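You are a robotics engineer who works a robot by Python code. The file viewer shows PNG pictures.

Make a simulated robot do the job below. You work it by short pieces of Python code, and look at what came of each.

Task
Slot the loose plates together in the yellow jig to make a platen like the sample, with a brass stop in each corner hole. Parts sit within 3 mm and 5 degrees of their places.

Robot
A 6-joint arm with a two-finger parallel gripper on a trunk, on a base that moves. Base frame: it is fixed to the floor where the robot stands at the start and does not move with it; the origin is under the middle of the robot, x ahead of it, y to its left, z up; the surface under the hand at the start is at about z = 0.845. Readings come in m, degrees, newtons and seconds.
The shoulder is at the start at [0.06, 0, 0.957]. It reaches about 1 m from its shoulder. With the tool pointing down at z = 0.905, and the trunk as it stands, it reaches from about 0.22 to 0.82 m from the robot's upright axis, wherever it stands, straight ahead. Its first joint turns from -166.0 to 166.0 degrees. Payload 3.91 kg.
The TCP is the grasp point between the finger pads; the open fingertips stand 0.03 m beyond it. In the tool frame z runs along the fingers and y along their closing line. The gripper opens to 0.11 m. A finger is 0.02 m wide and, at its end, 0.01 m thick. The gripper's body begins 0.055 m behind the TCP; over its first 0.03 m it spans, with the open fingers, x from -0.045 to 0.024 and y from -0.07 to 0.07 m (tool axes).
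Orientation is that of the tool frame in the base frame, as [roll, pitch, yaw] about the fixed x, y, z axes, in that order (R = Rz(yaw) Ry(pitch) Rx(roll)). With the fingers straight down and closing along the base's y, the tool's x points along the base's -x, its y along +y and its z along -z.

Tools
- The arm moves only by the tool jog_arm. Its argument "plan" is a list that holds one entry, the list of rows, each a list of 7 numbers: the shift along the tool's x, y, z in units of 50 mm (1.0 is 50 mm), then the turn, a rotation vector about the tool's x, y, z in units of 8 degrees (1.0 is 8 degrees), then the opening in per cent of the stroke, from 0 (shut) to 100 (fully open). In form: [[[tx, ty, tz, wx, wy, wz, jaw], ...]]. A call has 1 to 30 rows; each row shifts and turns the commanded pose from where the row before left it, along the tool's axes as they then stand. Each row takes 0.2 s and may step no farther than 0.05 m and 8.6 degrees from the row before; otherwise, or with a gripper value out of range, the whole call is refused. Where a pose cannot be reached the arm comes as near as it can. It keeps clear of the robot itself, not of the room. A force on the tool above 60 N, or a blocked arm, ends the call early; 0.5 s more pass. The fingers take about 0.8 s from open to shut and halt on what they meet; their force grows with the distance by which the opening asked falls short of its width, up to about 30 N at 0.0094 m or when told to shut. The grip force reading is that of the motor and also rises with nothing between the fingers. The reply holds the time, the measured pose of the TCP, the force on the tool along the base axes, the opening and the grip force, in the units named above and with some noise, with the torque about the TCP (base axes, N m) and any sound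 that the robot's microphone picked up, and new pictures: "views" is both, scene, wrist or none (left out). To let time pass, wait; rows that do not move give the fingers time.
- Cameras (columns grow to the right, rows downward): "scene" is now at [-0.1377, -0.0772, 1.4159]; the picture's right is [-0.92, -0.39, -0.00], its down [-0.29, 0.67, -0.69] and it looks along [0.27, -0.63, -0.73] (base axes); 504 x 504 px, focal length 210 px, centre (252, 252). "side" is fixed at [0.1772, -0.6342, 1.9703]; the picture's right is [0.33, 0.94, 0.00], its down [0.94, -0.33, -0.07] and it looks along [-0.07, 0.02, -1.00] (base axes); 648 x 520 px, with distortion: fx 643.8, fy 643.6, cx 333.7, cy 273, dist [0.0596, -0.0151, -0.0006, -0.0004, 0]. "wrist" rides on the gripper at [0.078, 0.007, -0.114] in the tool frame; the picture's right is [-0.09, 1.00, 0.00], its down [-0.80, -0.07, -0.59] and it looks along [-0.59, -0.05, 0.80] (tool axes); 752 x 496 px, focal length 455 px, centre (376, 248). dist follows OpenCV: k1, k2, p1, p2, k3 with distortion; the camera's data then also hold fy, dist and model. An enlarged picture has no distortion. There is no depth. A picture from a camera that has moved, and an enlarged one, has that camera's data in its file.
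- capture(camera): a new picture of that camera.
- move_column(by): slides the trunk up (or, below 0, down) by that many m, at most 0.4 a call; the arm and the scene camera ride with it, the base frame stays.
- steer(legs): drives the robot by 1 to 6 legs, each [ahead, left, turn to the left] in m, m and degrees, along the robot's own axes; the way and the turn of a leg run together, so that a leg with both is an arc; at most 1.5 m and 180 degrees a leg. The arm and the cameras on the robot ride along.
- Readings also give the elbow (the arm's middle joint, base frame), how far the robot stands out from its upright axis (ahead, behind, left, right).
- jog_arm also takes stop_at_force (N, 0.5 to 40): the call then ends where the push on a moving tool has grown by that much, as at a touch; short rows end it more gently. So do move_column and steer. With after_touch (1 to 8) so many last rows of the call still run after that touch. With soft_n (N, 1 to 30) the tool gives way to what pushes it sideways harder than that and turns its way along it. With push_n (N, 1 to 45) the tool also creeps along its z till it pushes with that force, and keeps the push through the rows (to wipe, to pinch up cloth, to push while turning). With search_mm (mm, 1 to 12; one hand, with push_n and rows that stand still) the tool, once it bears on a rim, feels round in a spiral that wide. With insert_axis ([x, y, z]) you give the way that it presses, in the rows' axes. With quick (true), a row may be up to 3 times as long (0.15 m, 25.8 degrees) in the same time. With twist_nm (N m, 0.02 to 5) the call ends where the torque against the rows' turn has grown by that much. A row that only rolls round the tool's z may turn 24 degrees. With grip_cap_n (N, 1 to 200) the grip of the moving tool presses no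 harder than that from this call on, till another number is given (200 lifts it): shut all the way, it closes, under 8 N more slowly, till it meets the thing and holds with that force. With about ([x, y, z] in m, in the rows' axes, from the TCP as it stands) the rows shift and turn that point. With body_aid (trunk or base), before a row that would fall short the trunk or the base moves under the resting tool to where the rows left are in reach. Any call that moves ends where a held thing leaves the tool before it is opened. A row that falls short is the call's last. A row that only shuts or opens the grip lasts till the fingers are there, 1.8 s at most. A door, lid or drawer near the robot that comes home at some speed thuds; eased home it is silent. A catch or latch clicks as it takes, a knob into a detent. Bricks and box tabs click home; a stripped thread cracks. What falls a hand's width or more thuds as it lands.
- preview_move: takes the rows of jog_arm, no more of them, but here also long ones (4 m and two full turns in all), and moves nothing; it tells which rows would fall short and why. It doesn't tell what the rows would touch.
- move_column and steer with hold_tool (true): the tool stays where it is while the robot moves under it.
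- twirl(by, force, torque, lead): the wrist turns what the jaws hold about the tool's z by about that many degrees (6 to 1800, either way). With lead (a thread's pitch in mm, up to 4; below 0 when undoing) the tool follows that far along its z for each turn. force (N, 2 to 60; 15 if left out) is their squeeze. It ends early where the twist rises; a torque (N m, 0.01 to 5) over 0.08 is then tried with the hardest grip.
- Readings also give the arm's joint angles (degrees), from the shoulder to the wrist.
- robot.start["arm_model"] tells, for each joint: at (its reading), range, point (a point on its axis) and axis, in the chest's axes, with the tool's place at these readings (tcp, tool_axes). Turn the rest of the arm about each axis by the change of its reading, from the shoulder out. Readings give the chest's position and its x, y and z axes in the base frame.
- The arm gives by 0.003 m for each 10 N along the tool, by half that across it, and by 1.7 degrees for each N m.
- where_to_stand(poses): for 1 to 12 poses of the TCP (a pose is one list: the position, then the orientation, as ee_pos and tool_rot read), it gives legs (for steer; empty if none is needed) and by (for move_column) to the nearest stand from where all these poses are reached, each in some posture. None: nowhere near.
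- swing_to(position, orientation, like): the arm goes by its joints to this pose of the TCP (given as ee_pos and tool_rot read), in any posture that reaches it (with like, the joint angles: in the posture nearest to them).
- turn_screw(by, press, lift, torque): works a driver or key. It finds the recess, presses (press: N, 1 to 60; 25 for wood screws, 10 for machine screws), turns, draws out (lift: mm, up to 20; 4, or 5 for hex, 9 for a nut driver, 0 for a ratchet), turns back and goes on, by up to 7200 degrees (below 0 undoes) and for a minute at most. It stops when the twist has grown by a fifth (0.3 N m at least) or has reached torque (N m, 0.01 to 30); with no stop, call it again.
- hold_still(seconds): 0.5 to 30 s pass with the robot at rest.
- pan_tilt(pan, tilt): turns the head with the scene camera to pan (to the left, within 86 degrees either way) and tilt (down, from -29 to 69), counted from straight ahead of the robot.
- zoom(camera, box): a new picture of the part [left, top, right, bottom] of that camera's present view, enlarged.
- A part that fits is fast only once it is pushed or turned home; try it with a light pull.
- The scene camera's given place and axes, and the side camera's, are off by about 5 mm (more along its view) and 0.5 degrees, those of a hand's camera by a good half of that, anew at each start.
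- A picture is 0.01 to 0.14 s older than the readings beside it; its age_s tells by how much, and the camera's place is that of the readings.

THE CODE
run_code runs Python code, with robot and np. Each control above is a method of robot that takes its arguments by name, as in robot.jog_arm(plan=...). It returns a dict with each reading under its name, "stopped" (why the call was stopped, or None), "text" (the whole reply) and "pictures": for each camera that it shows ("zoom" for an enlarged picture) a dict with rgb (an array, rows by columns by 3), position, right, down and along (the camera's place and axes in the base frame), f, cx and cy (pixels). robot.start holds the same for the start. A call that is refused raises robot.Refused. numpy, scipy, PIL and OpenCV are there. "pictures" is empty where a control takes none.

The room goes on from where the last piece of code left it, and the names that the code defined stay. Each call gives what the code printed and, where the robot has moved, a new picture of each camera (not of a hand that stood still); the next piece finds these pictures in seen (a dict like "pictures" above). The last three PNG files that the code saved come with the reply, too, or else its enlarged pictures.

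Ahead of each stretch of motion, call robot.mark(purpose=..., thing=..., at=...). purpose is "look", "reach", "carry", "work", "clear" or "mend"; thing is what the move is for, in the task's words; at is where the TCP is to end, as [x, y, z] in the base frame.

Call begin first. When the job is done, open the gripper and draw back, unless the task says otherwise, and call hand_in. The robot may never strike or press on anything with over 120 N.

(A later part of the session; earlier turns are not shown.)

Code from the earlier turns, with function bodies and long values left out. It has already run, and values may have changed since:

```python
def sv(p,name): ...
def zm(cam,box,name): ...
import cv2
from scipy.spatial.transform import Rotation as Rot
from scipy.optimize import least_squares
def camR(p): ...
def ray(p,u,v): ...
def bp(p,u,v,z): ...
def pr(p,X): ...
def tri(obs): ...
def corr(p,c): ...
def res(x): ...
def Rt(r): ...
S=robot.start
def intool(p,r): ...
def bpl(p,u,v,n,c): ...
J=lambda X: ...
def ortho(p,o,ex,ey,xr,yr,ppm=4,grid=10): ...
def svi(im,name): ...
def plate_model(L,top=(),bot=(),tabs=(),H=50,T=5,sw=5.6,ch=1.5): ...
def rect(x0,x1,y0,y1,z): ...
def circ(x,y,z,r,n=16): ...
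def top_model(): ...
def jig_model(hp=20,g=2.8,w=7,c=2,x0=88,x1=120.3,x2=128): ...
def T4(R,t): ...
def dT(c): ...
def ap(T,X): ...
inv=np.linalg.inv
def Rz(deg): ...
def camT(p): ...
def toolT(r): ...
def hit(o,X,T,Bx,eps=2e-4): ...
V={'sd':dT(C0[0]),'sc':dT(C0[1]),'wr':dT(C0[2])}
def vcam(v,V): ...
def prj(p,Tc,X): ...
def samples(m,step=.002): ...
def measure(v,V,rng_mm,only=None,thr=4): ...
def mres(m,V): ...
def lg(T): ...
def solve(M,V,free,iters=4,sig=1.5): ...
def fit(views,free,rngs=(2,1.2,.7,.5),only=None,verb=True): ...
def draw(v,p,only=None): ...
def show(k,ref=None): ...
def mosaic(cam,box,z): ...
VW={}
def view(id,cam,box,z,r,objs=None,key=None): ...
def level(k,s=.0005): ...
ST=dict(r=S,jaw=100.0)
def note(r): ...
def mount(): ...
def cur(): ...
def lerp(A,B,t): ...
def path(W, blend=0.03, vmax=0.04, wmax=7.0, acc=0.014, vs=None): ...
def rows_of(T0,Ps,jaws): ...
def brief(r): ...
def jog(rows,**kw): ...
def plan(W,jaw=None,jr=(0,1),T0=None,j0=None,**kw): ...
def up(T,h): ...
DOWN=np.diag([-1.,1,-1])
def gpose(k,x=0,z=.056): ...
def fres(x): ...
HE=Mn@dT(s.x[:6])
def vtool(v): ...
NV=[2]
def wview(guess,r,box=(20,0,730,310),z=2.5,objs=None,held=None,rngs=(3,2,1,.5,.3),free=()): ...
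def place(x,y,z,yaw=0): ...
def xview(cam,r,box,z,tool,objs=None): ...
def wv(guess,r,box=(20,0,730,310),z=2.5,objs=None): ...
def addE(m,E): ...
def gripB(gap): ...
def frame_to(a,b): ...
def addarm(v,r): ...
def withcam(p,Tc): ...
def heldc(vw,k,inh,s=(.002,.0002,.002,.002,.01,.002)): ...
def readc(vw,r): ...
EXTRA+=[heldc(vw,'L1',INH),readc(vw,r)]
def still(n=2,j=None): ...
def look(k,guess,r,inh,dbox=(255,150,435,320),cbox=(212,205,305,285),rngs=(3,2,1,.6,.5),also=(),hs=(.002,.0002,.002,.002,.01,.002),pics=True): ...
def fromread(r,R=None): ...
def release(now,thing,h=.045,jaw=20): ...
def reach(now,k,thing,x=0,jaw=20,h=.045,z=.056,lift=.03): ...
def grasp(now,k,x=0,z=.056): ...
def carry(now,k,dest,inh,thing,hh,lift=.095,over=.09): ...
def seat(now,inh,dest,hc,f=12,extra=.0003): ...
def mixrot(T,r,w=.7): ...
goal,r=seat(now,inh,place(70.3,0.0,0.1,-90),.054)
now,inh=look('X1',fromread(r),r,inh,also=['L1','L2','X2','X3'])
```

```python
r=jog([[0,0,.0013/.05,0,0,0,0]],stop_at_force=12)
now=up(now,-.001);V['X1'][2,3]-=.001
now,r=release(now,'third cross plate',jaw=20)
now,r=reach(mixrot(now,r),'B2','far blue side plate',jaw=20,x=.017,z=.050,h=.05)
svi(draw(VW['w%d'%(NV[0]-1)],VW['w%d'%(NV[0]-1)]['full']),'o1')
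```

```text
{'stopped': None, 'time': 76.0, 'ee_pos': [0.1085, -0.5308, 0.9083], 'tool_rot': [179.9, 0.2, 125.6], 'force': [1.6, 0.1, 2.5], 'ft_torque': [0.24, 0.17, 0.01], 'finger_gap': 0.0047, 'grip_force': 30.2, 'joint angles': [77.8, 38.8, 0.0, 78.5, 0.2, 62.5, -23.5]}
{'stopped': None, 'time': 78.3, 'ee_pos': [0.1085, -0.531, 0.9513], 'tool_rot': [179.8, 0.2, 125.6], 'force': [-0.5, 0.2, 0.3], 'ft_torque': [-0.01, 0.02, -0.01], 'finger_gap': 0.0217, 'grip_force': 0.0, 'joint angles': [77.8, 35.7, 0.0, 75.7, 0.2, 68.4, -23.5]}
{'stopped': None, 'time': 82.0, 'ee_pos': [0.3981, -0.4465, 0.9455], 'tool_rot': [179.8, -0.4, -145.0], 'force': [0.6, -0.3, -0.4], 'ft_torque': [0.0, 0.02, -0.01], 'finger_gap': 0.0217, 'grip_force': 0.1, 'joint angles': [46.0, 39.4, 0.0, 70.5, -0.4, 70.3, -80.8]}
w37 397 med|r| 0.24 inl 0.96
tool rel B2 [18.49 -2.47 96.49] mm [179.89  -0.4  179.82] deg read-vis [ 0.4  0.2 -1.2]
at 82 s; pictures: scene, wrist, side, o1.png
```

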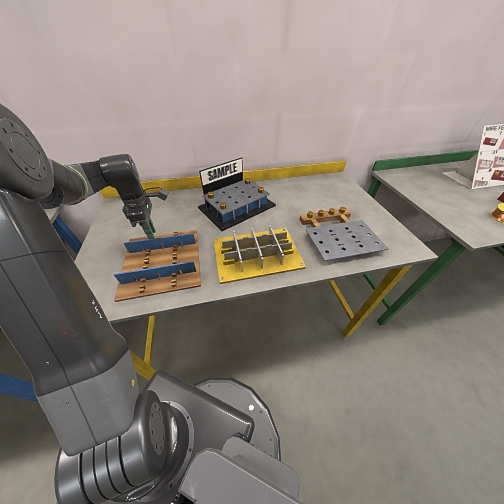

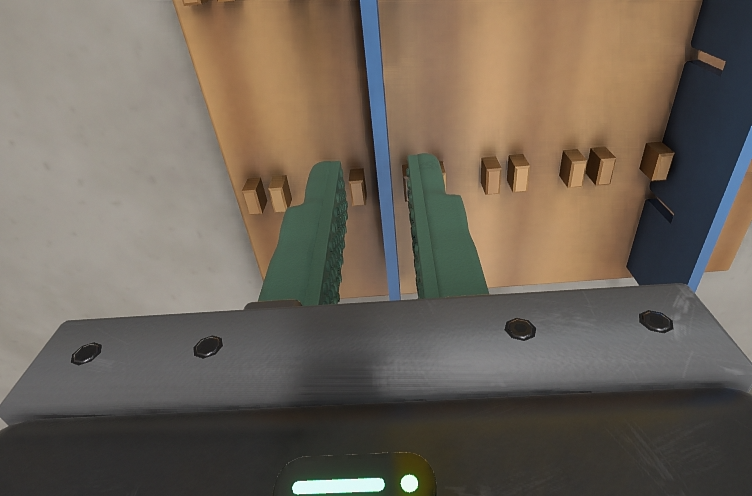

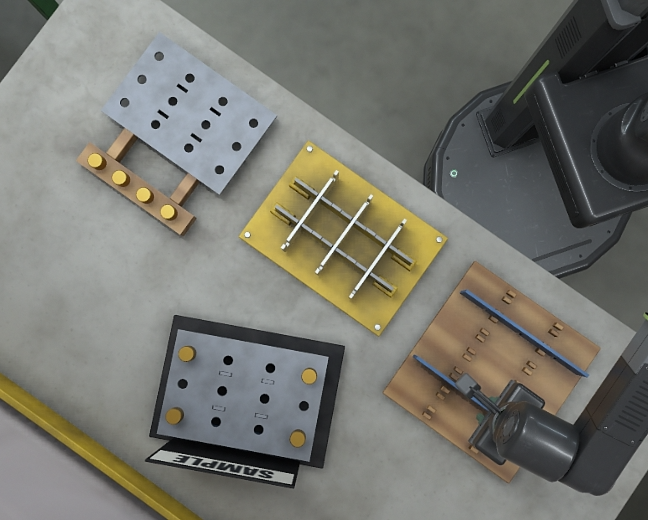

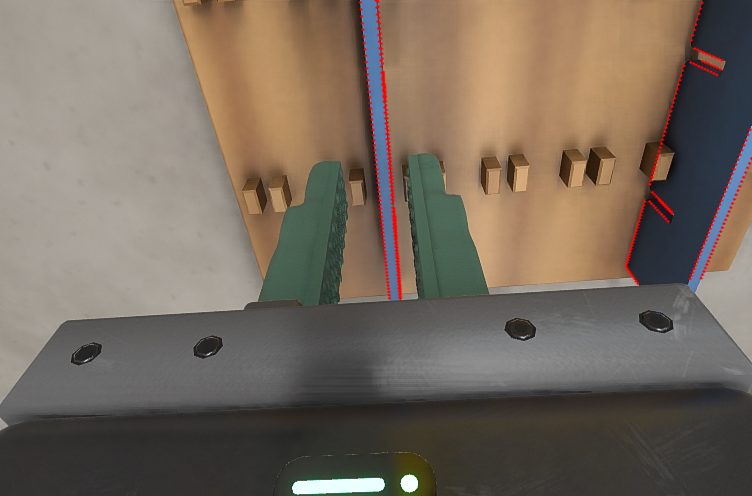

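```python
now,r=grasp(now,'B2',x=.017,z=.050)
inh=inv(T4(DOWN,[.017,0,.050]))
hov,r=carry(mixrot(now,r),'B2',place(.5,-67.6,0),inh,'far blue side plate',.062,lift=.10,over=.10)
now,inh=look('B2',fromread(r),r,inh,also=['L1','L2','X1','X2','X3'],hs=(.002,.0002,.002,.002,.03,.002))
```

```text
{'stopped': None, 'time': 84.8, 'ee_pos': [0.3946, -0.4456, 0.9009], 'tool_rot': [-179.7, 0.0, -145.0], 'force': [1.3, 0.3, 0.8], 'mean force': [0.22, -0.21, 0.27], 'ft_torque': [-0.17, 0.15, 0.02], 'finger_gap': 0.0049, 'grip_force': 30.2, 'joint angles': [46.4, 41.9, 0.0, 74.5, -0.1, 63.3, -81.3]}
{'stopped': None, 'time': 89.1, 'ee_pos': [0.1026, -0.6188, 0.9631], 'tool_rot': [-179.9, 0.2, -144.6], 'force': [-1.1, 0.4, -4.7], 'mean force': [-0.26, -0.03, -4.44], 'ft_torque': [0.04, -0.03, -0.01], 'finger_gap': 0.0047, 'grip_force': 30.1, 'joint angles': [80.1, 45.5, 0.0, 56.5, 0.2, 77.8, -115.5]}
si38 768 med|r| 0.16 inl 0.97
sc39 3067 med|r| 0.15 inl 0.97
w40 1208 med|r| 0.24 inl 0.97
B2 [ -0.99 -67.47  61.88] mm [-0.06 -0.18 -0.33] deg
tool [ 14.43 -67.43 112.35] mm [-179.85    0.26  179.71] deg 
meant [ 15.65 -67.26 111.82] mm [-179.9     0.2   179.82] deg 
read [ 14.59 -68.92 110.86] mm [-179.9     0.2   179.82] deg
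inh [15.64  0.01 50.39] mm [-179.9    -0.08 -179.96] deg
L1 [  0.39 -28.07   0.36] mm [ 0.05  0.01 -0.2 ] deg
L2 [ 0.45 27.99  0.42] mm [ 0.07  0.   -0.2 ] deg
X1 [70.15 -0.68  0.58] mm [ -0.02   0.05 -90.09] deg
X2 [-69.43   0.48   0.5 ] mm [ -0.01   0.01 -89.86] deg
X3 [0.7  0.27 0.53] mm [  0.     0.06 -90.2 ] deg
at 89 s; pictures: scene, wrist, side, o1.png
```

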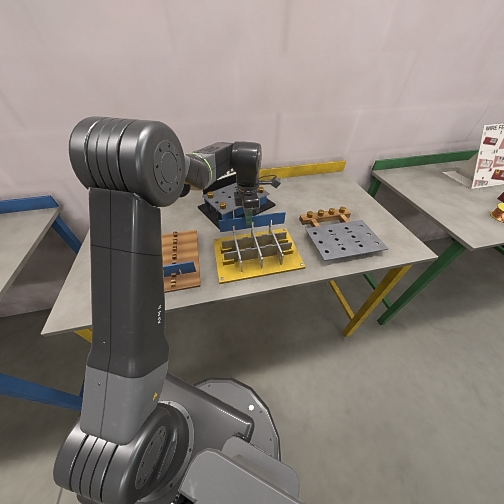

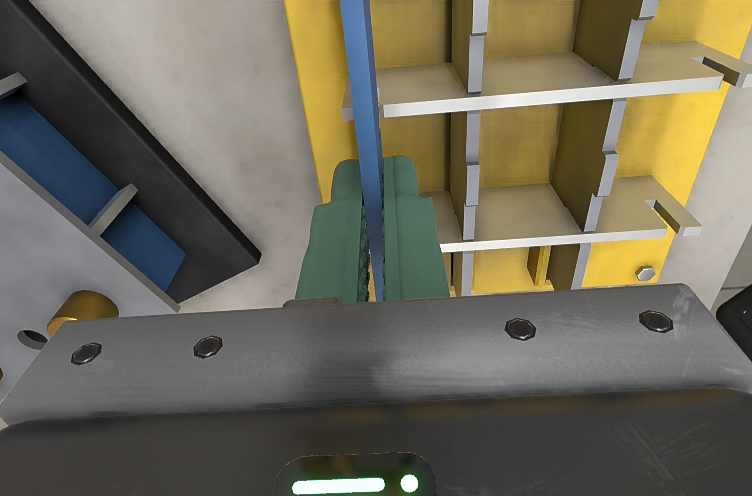

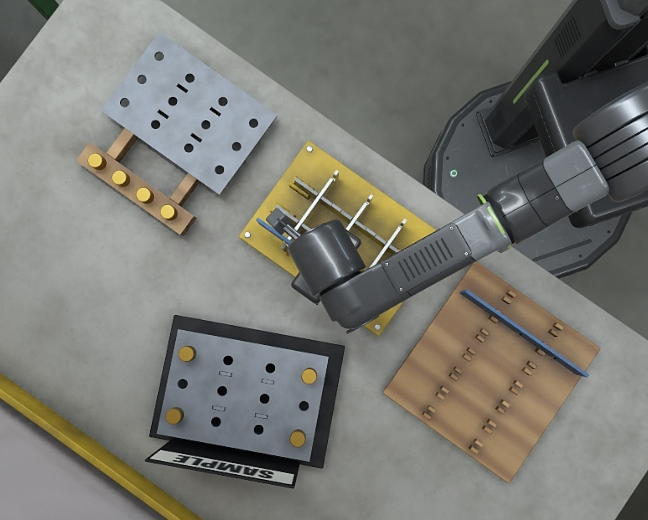

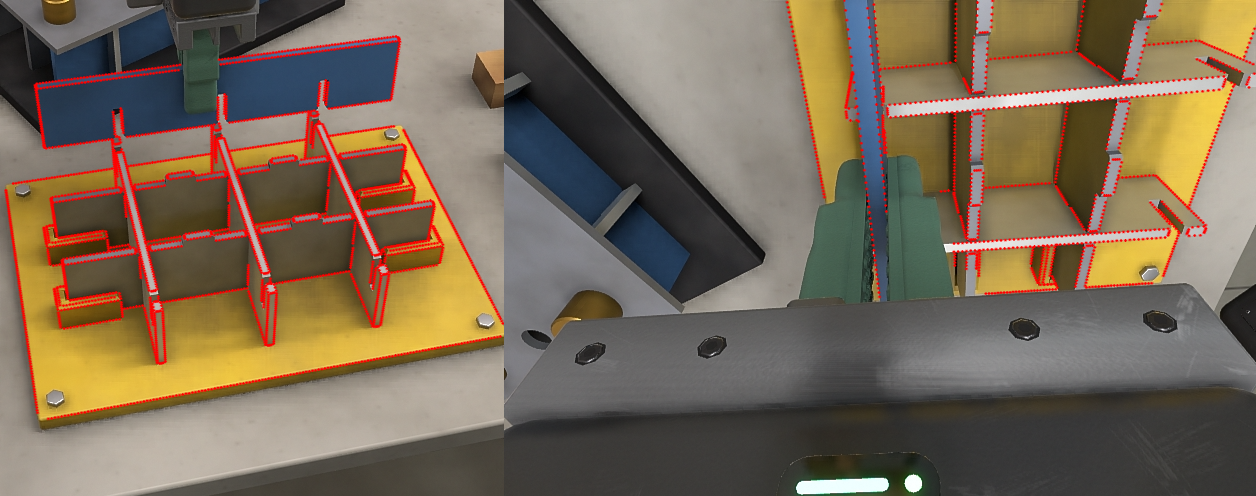

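```python
goal,r=seat(now,inh,place(.45,-67.95,0.0,-.35),.055,extra=.0005)
now,inh=look('B2',fromread(r),r,inh,also=['L1','L2','X1','X2','X3'],hs=(.002,.0002,.002,.002,.03,.002))
```

```text
{'stopped': None, 'time': 92.5, 'ee_pos': [0.1037, -0.6162, 0.9016], 'tool_rot': [179.7, 0.1, -144.3], 'force': [0.4, -0.9, -2.1], 'mean force': [-0.26, -0.41, -1.34], 'ft_torque': [-0.2, 0.25, -0.1], 'finger_gap': 0.005, 'grip_force': 30.6, 'joint angles': [79.7, 48.9, 0.0, 60.9, -0.1, 70.3, -115.3]}
si41 1087 med|r| 0.17 inl 0.97
sc42 2669 med|r| 0.14 inl 0.97
w43 569 med|r| 0.23 inl 0.95
B2 [  1.32 -67.5    0.11] mm [ 0.19  0.06 -0.08] deg
tool [ 17.12 -67.6   50.72] mm [179.91   0.05 179.96] deg 
meant [ 16.92 -65.77  50.22] mm [ 179.7     0.1  -179.88] deg 
read [ 17.   -67.45  49.36] mm [ 179.7     0.1  -179.88] deg
inh [15.85  0.01 50.6 ] mm [-179.9    -0.11 -179.96] deg
L1 [  0.44 -28.13   0.23] mm [-0.07  0.03 -0.19] deg
L2 [ 0.34 27.96  0.26] mm [ 0.01  0.03 -0.21] deg
X1 [70.41  0.08  0.28] mm [  0.02   0.01 -89.32] deg
X2 [-69.42   0.34   0.39] mm [  0.06   0.05 -89.53] deg
X3 [0.55 0.05 0.38] mm [  0.1   -0.04 -89.57] deg
at 93 s; pictures: scene, wrist, side, o1.png
```

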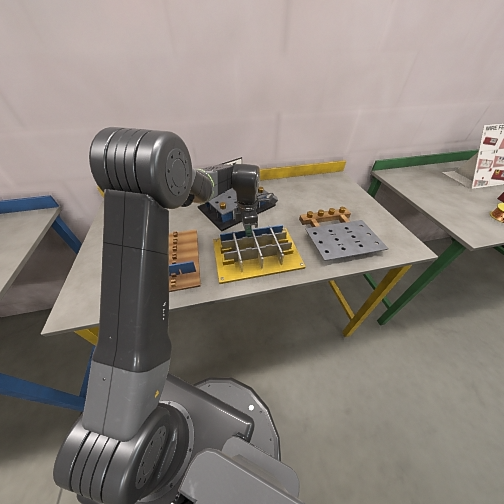

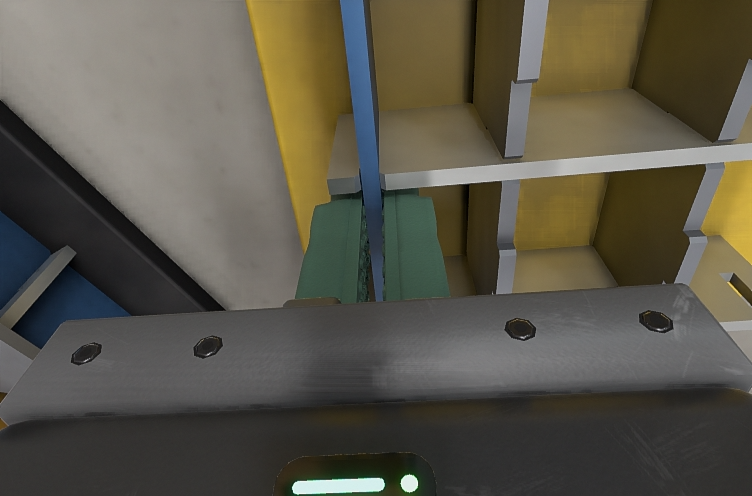

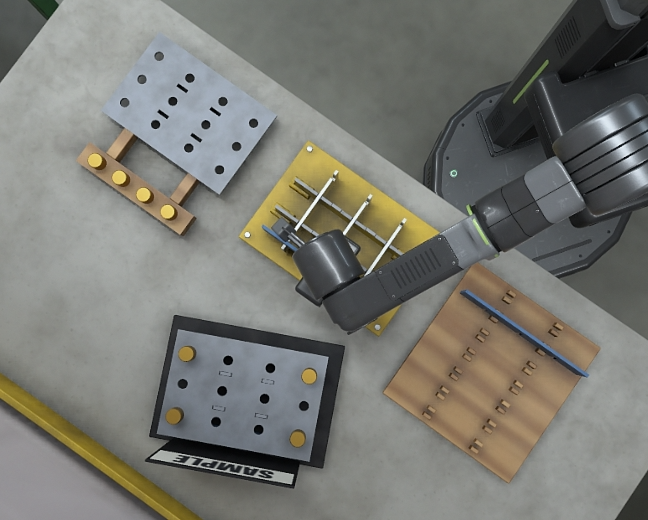

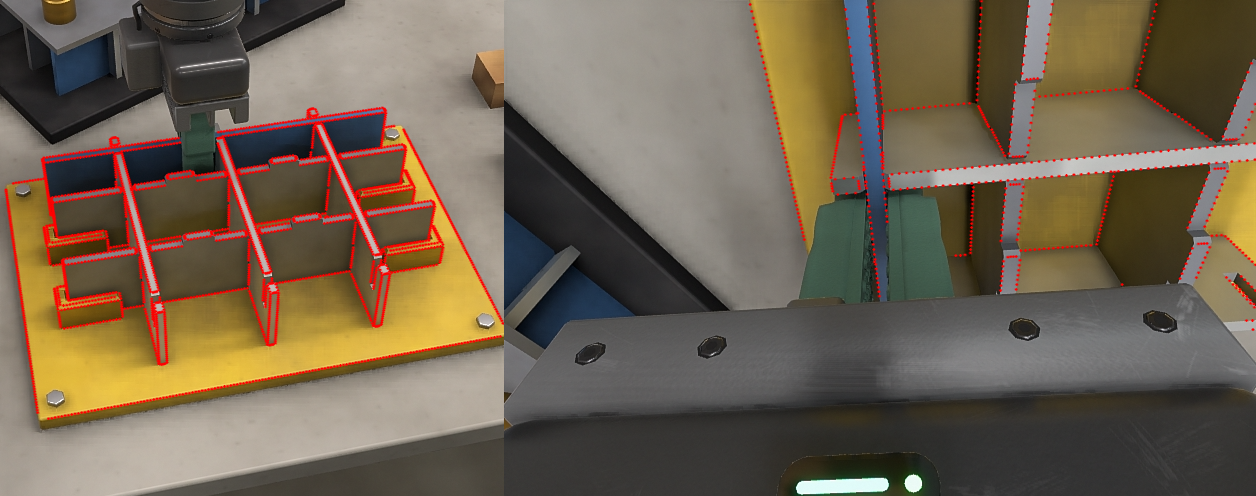

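```python
now,r=release(now,'far blue side plate',jaw=20,h=.05)
now,r=reach(mixrot(now,r),'B1','near blue side plate',jaw=20,x=.0175,z=.050,h=.05)
svi(draw(VW['w%d'%(NV[0]-1)],VW['w%d'%(NV[0]-1)]['full']),'o1')
```

```text
{'stopped': None, 'time': 94.3, 'ee_pos': [0.1038, -0.6166, 0.9498], 'tool_rot': [179.7, 0.2, -144.3], 'force': [0.5, 0.1, -0.4], 'ft_torque': [0.0, 0.0, -0.01], 'finger_gap': 0.0219, 'grip_force': 0.1, 'joint angles': [79.7, 46.1, 0.0, 57.6, -0.1, 76.4, -115.4]}
{'stopped': None, 'time': 97.4, 'ee_pos': [0.3197, -0.3304, 0.9452], 'tool_rot': [-179.9, -0.5, -144.4], 'force': [-0.1, 0.4, -0.7], 'ft_torque': [-0.01, -0.03, -0.02], 'finger_gap': 0.0219, 'grip_force': 0.0, 'joint angles': [42.6, 23.4, 0.0, 96.2, -0.5, 60.3, -78.1]}
w44 102 med|r| 0.30 inl 0.75
tool rel B1 [18.05  1.53 95.15] mm [-179.97   -0.57  179.96] deg read-vis [ 2.2 -1.2 -0.1]
at 97 s; pictures: scene, wrist, side, o1.png
```

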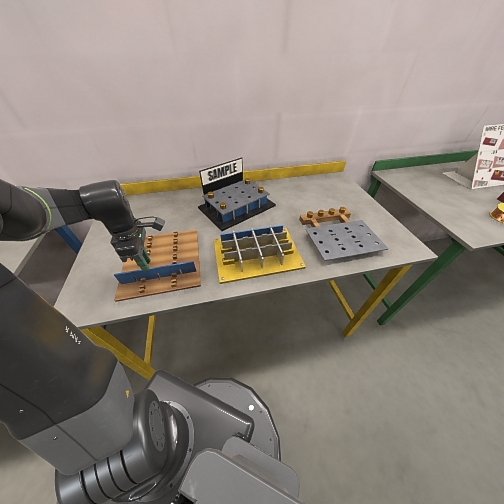

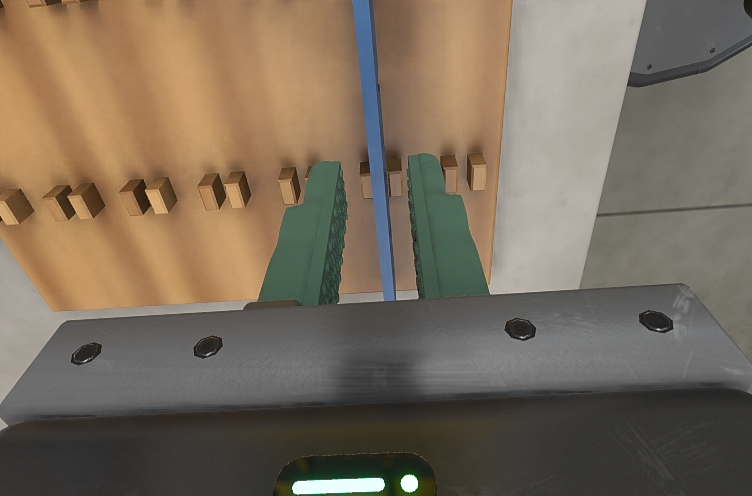

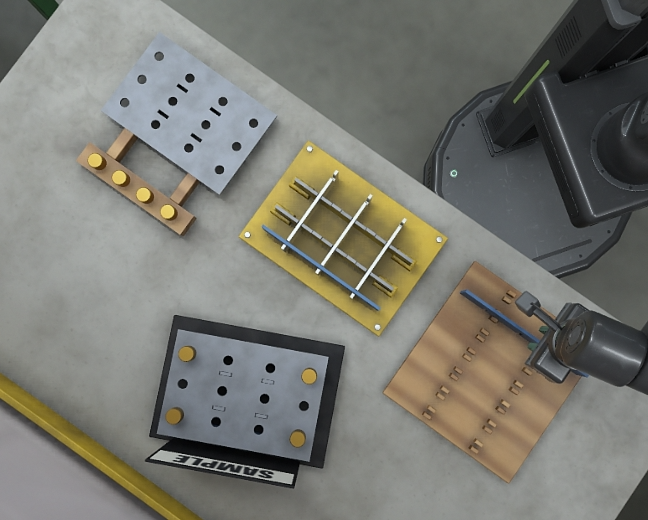

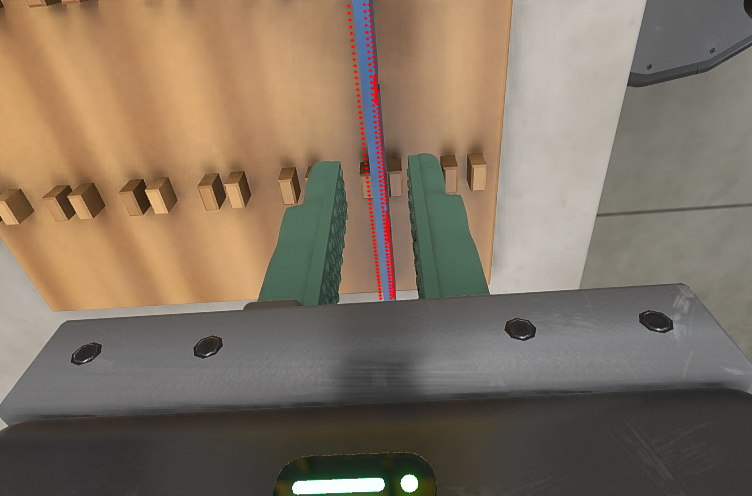

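```python
vw=VW['w%d'%(NV[0]-1)]
g=now@dT([0,-.0014,-.0005,0,0,0]);V[vw['id']]=inv(camT(vw['pics'][0])@V['wr'])@g@HE
n0=len(EXTRA);EXTRA.append(readc(vw,r));fit([vw],[vw['id']],rngs=(1,.7,.5,.3));del EXTRA[n0:]
now=vtool(vw);print(show(now,'B1'));svi(draw(vw,vw['pics'][1]),'o1')
```

```text
w44 231 med|r| 0.16 inl 0.97
[19.35  0.21 94.65] mm [-179.82   -0.52  179.96] deg
at 97 s; pictures: o1.png
```

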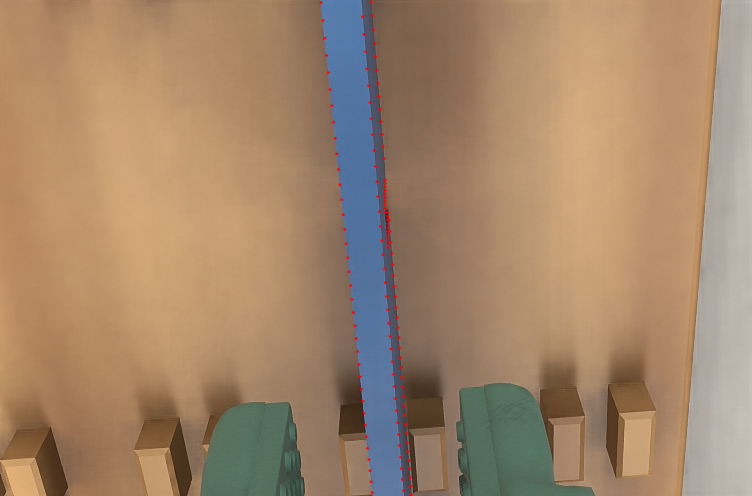

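```python
now=up(now,.001)
now,r=grasp(now,'B1',x=.0185,z=.050)
inh=inv(T4(DOWN,[.018,0,.050]))
hov,r=carry(mixrot(now,r),'B1',place(0,68.1,0),inh,'near blue side plate',.062,lift=.10,over=.10)
now,inh=look('B1',fromread(r),r,inh,also=['L1','L2','X1','X2','X3','B2'],hs=(.002,.0002,.002,.002,.03,.002))
```

```text
{'stopped': None, 'time': 99.6, 'ee_pos': [0.319, -0.3311, 0.9013], 'tool_rot': [179.9, 0.1, -144.3], 'force': [0.2, 0.1, -0.1], 'mean force': [0.02, 0.14, 0.11], 'ft_torque': [0.03, 0.03, -0.04], 'finger_gap': 0.0047, 'grip_force': 30.0, 'joint angles': [43.1, 27.7, 0.0, 98.9, 0.3, 53.4, -78.8]}
{'stopped': None, 'time': 103.3, 'ee_pos': [0.0243, -0.506, 0.9631], 'tool_rot': [179.9, 0.6, -144.4], 'force': [0.4, -1.0, -4.2], 'mean force': [-0.01, -0.26, -4.96], 'ft_torque': [0.03, -0.09, 0.02], 'finger_gap': 0.0047, 'grip_force': 30.0, 'joint angles': [86.8, 32.0, 0.0, 79.4, 0.3, 68.8, -122.5]}
si45 1653 med|r| 0.14 inl 0.97
sc46 2011 med|r| 0.14 inl 0.98
w47 1150 med|r| 0.20 inl 0.98
B1 [-1.81 69.72 61.05] mm [ 0.23 -0.22 -0.07] deg
tool [ 15.82  69.55 112.05] mm [179.87   0.52 179.92] deg 
meant [ 15.97  69.81 111.81] mm [ 179.9     0.6  -179.98] deg 
read [ 16.54  68.38 110.86] mm [ 179.9     0.6  -179.98] deg
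inh [18.1   0.04 50.84] mm [-179.89   -0.3   179.99] deg
L1 [  0.42 -27.96   0.2 ] mm [ 0.06 -0.01 -0.18] deg
L2 [ 0.36 28.02  0.33] mm [ 0.09  0.07 -0.2 ] deg
X1 [70.39  0.21  0.32] mm [  0.03   0.06 -89.33] deg
X2 [-69.38   0.31   0.55] mm [  0.06   0.03 -89.51] deg
X3 [0.61 0.2  0.31] mm [  0.13   0.07 -89.52] deg
B2 [  1.41 -67.35   0.14] mm [ 0.2  -0.01 -0.02] deg
at 103 s; pictures: scene, wrist, side, o1.png
```

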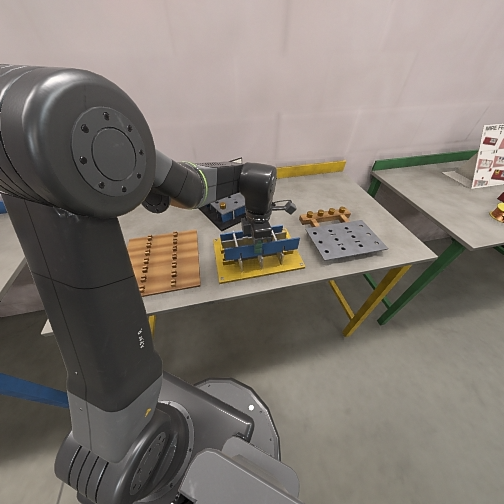

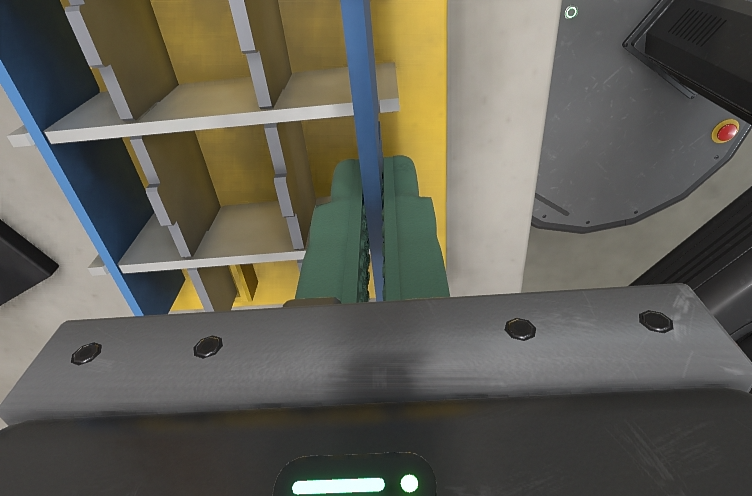

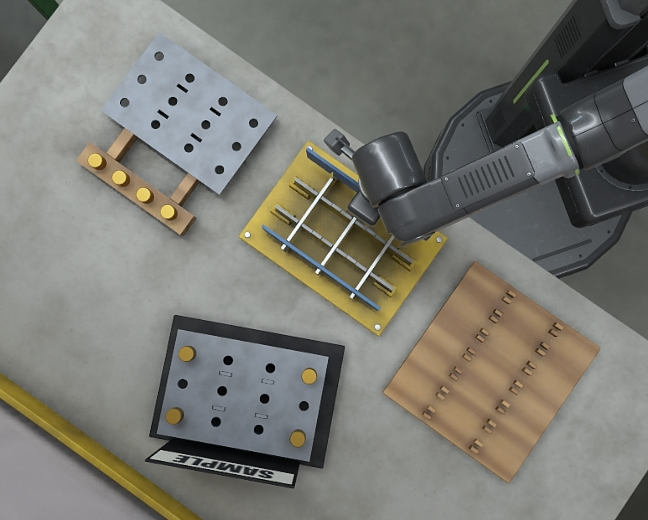

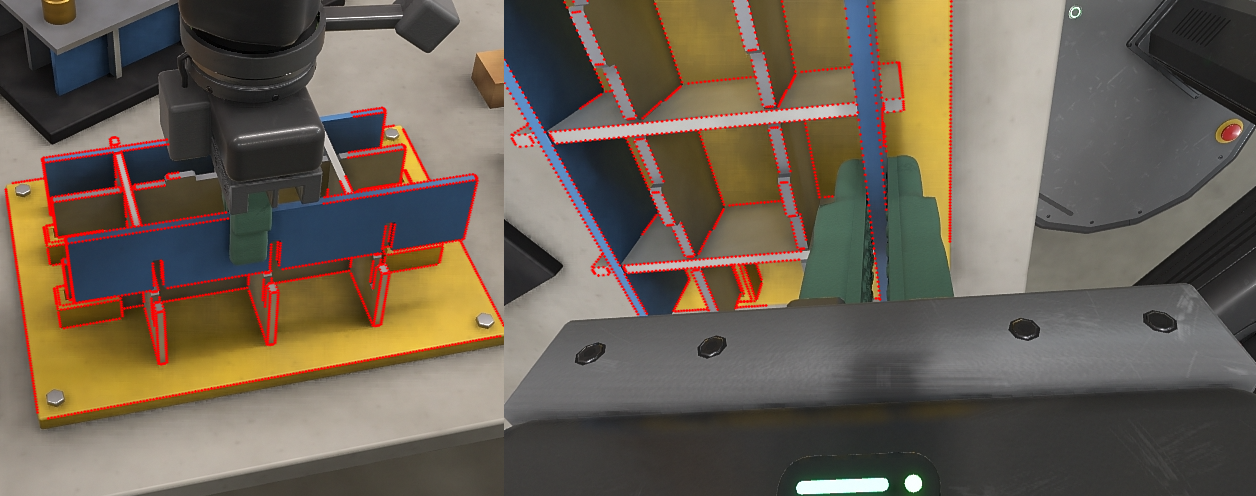

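```python
goal,r=seat(now,inh,place(0.0,68.2,0.0,-.05),.055,extra=.0005)
now,inh=look('B1',fromread(r),r,inh,also=['L1','L2','X1','X2','X3','B2'],hs=(.002,.0002,.002,.002,.03,.002))
```

```text
{'stopped': None, 'time': 106.7, 'ee_pos': [0.0271, -0.507, 0.9022], 'tool_rot': [-179.9, 0.0, -144.4], 'force': [-1.6, 1.3, -2.0], 'mean force': [-1.15, 1.95, -0.59], 'ft_torque': [0.17, -0.1, 0.09], 'finger_gap': 0.005, 'grip_force': 29.6, 'joint angles': [86.3, 36.5, 0.0, 83.7, 0.0, 59.7, -121.9]}
si48 1604 med|r| 0.14 inl 0.97
sc49 2104 med|r| 0.16 inl 0.97
w50 610 med|r| 0.18 inl 0.95
B1 [-0.16 67.36  0.55] mm [ 0.04  0.01 -0.09] deg
tool [17.78 67.37 51.46] mm [-179.88    0.    179.9 ] deg 
meant [17.97 67.61 51.26] mm [-179.9     0.   -179.98] deg 
read [18.24 65.94 49.96] mm [-179.9     0.   -179.98] deg
inh [17.94  0.06 50.9 ] mm [-179.84   -0.01  179.98] deg
L1 [  0.37 -27.96   0.28] mm [ 0.09  0.03 -0.18] deg
L2 [ 0.37 28.05  0.44] mm [ 0.08 -0.01 -0.18] deg
X1 [70.42 -0.24  0.36] mm [  0.04   0.08 -89.38] deg
X2 [-69.47  -0.13   0.54] mm [ -0.02   0.04 -89.38] deg
X3 [ 0.49 -0.2   0.4 ] mm [  0.01   0.1  -89.39] deg
B2 [  1.35 -67.77   0.2 ] mm [ 0.67  0.01 -0.05] deg
at 107 s; pictures: scene, wrist, side, o1.png
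```

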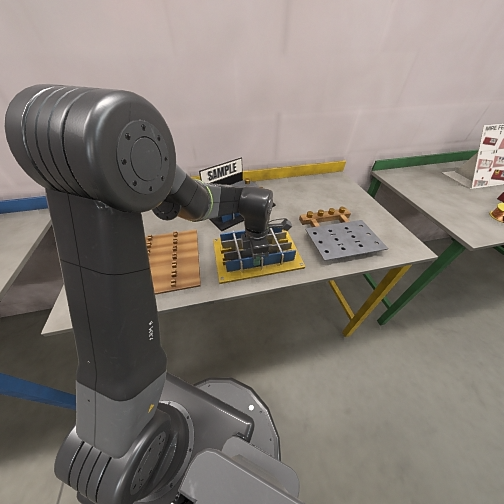

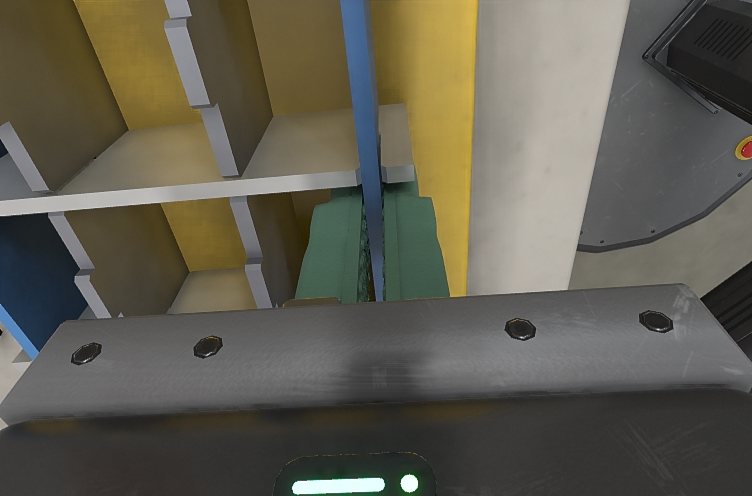

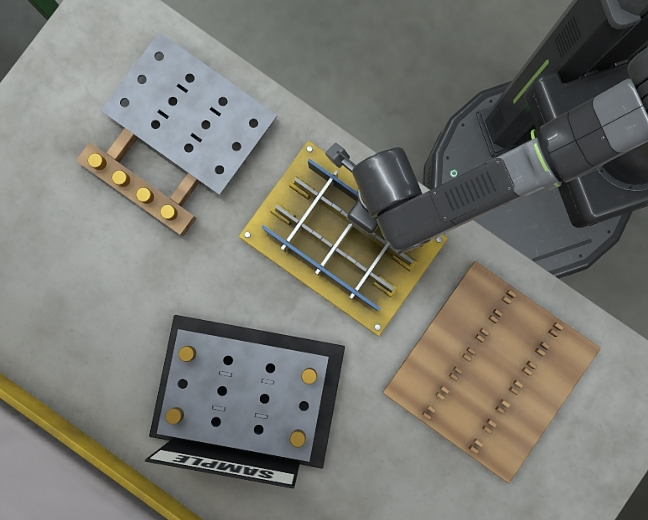

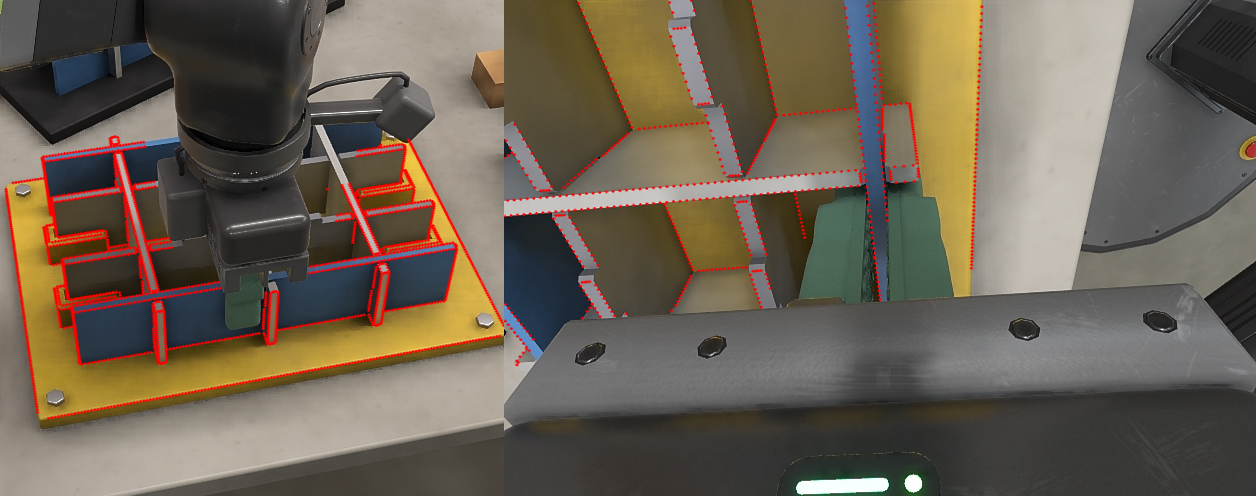

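```python
def Jp(x,y,z): return ap(V['J'],np.array([[x,y,z]])*1e-3)[0]
def toJ(X): return (ap(inv(V['J']),np.atleast_2d(X))*1000).round(1)
ex,ey,ez=V['J'][:3,:3].T
def orthov(v,o,e1,e2,xr,yr,ppm,grid):
    Tc=vcam(v,V);out=None
    for p in v['pics']:
        q=withcam(p,Tc);im=ortho(q,o,e1,e2,xr,yr,ppm,grid);q['rgb']=np.full_like(p['rgb'],255);m=ortho(q,o,e1,e2,xr,yr,ppm,0)[...,0]==255
        m=cv2.erode(m.astype(np.uint8),np.ones((7,7)))>0
        if out is None: out=im
        else: out[m]=im[m]
    return out
vc=ST['last'][1]
vs_=xview('scene',r,(296,200,392,285),6,now);V[vs_['id']]=V[vc['id']].copy()
svi(np.vstack([orthov(VW['w19'],Jp(-214.85,0,0),ey,ez,(-75,25),(-15,30),10,5),orthov(vs_,Jp(0,105,0),ex,ez,(-305,-205),(-15,30),10,5)]),'o1')
svi(np.vstack([orthov(VW['c0'],Jp(0,105,0),ex,ez,(-160,-60),(-20,15),10,5),orthov(VW['c0'],Jp(0,160,0),ex,ez,(-390,-290),(-50,5),10,5)]),'o2')
sv(vs_['pics'][0],'o3.png')
```

```text
at 107 s; pictures: o1.png, o2.png, o3.png
```

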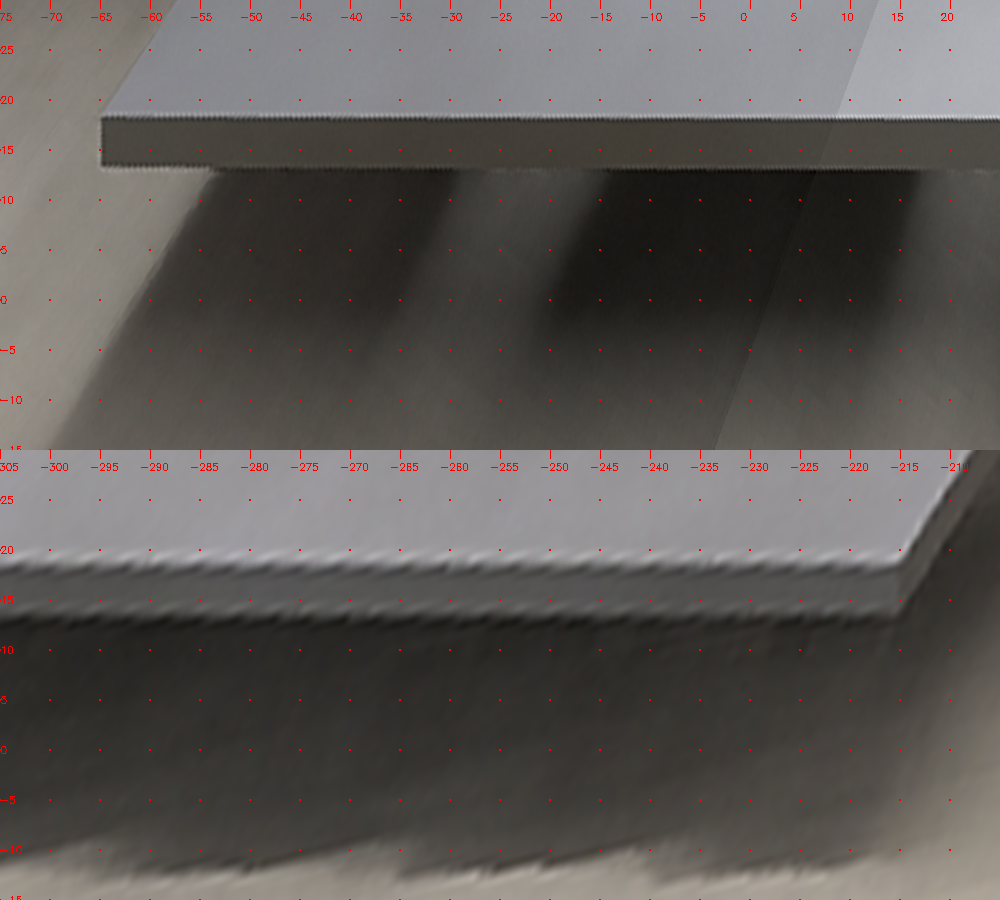

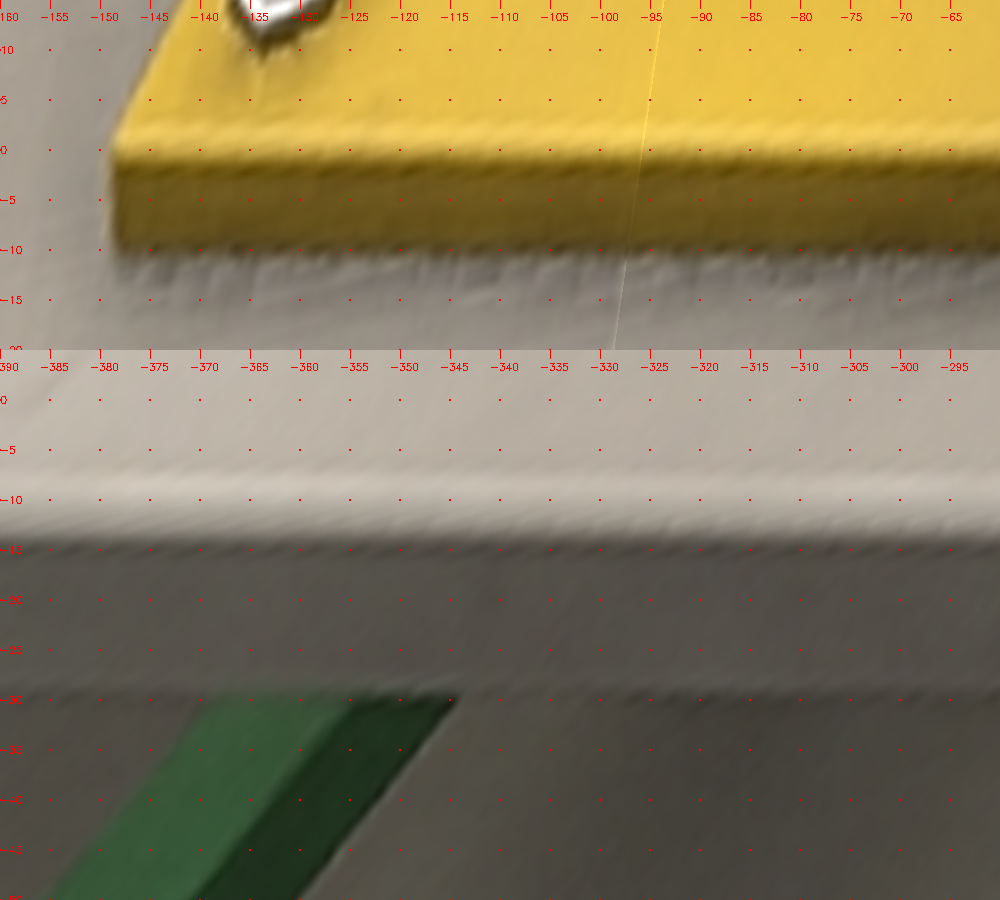

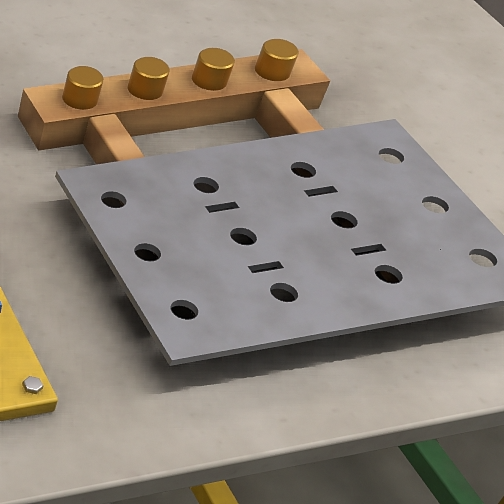

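```python
AM=S['arm_model']
def fk(q,chest=None,pts=False):
    T=np.eye(4);P_=[]
    for a,p,ax,qq in zip(AM['at'],AM['point'],AM['axis'],q):
        p=np.array(p);P_.append(ap(T,p[None])[0]);ax=np.array(ax)
        if np.linalg.norm(ax)<.5: continue
        R=Rot.from_rotvec(ax/np.linalg.norm(ax)*np.radians(qq-a)).as_matrix();T=T@T4(R,p-R@p)
    C=chest if chest is not None else T4(np.array(ST['r']['chest axes']).T,ST['r']['chest position'])
    E=C@T@T4(np.array(AM['tool_axes']).T,AM['tcp'])
    return (E,ap(C,np.array(P_))) if pts else E
def ik(T,q0,chest=None):
    idx=[0,1,3,4,5,6]
    def f(x):
        q=np.zeros(7);q[idx]=x;d=lg(inv(T)@fk(q,chest));return np.r_[d[:3]*1000,d[3:]*200]
    s=least_squares(f,np.array(q0)[idx]);q=np.zeros(7);q[idx]=s.x;return q,np.abs(s.fun).max()
HOR=np.array([[-1.,0,0],[0,0,-1],[0,-1,0]]).T
def hp(x,y,z,tilt=0): return V['J']@T4(Rot.from_euler('x',tilt,degrees=True).as_matrix()@HOR,np.array([x,y,z])*1e-3)
print(show(hp(0,0,0,90),'J'))
def check(T0,Ps,q=None,every=2,chest=None):
    q=ST['r']['joint angles'] if q is None else q
    for i,T in enumerate(Ps):
        q,e=ik(T,q,chest);E,pts=fk(q,chest,pts=True)
        if i%every==0 or i==len(Ps)-1: print(i,q.round(0),round(e,1),'tcp',toJ(T[:3,3])[0],'elb',toJ(pts[3])[0],'wr',toJ(pts[5])[0])
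    return q
n1=up(now,.05)
W=[hp(-60,130,135,62),hp(-300,200,60,5),hp(-339.8,160,22)]
Ps=path([n1]+W,blend=.08,acc=.012);q=check(n1,Ps)
W2=[hp(-339.8,107,16),hp(-339.8,120,80),hp(0,105,80),hp(0,100,55)]
Ps2=path([W[-1]]+W2);check(W[-1],Ps2,q,3)
print(robot.preview_move(plan=[rows_of(now,[n1]+Ps+W2,[0]*60)])['text'])
```

```text
[0. 0. 0.] mm [-180.    0. -180.] deg
0 [  87.   32.    0.   81.    1.   66. -123.] 0.0 tcp [ 14.1  70.3 103. ] elb [237.8 301.8 495.4] wr [ 14.1  75.4 308. ]
2 [  93.   29.    0.   83.    7.   60. -132.] 0.0 tcp [ -9.5  89.2 112.9] elb [235.  327.9 504.2] wr [ -9.5 124.3 314.9]
4 [ 103.   28.    0.   83.   21.   55. -149.] 0.0 tcp [-50.6 116.3 122.1] elb [221.9 355.7 508.7] wr [-50.5 197.1 310.6]
6 [ 114.   30.    0.   81.   39.   55. -169.] 0.0 tcp [-98.2 139.3 120.4] elb [188.1 370.4 500.8] wr [-98.2 261.6 284.9]
8 [ 124.   38.    0.   76.   56.   60. -187.] 0.0 tcp [-153.   157.1  105.9] elb [130.5 381.1 476. ] wr [-153.   314.3  237.5]
10 [ 132.   47.    0.   68.   70.   68. -199.] 0.0 tcp [-209.6  173.6   88.2] elb [ 65.8 396.7 434.6] wr [-209.6  357.1  179.6]
12 [ 137.   58.    0.   58.   81.   77. -204.] 0.0 tcp [-267.9  186.1   67.8] elb [  4.1 413.1 374.8] wr [-267.9  385.8  114. ]
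14 [ 138.   70.    0.   44.   91.   83. -204.] 0.0 tcp [-323.1  173.7   36.4] elb [-44.9 412.6 298.5] wr [-323.1  378.5   44.9]
16 [ 137.   74.    0.   39.   93.   83. -203.] 0.0 tcp [-339.8  160.    22. ] elb [-57.3 406.  269.7] wr [-339.8  365.    22. ]
0 [ 136.   74.    0.   39.   93.   82. -203.] 0.0 tcp [-339.8  151.3   21. ] elb [-57.3 401.1 268.1] wr [-339.8  356.3   21.1]
3 [ 133.   68.    0.   42.   94.   80. -201.] 0.0 tcp [-325.4  118.8   77.2] elb [-34.4 385.4 310.4] wr [-325.4  323.8   77.3]
6 [ 131.   57.    0.   68.   98.   79. -216.] 0.0 tcp [-207.9  114.2   80. ] elb [ 14.  381.1 379.5] wr [-207.9  319.2   80.1]
9 [ 128.   49.    0.   88.  103.   79. -229.] 0.0 tcp [-90.1 109.   80. ] elb [ 57.8 373.5 422.5] wr [-90.1 314.   80.1]
12 [ 123.   48.    0.  102.  108.   80. -241.] 0.0 tcp [ -0.8 101.7  63.5] elb [ 72.8 356.7 430.4] wr [ -0.8 306.7  63.5]
13 [ 123.   49.    0.  101.  109.   80. -242.] 0.0 tcp [  0. 100.  55.] elb [ 66.2 353.  423.6] wr [ -0.  305.   55.1]
would fall short: row 9, 10, 11, 12, 13, 14, 15, 16, 17, 18, 19, 20, 21, 22 (row 9: joint 6 at its end (1 is at the shoulder); short by 0.016 m and 4.0 degrees; another posture of the arm reaches the last pose; with body_aid the robot looks for a place from which the rows are in reach)
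at 107 s; pictures: scene, wrist, side
```

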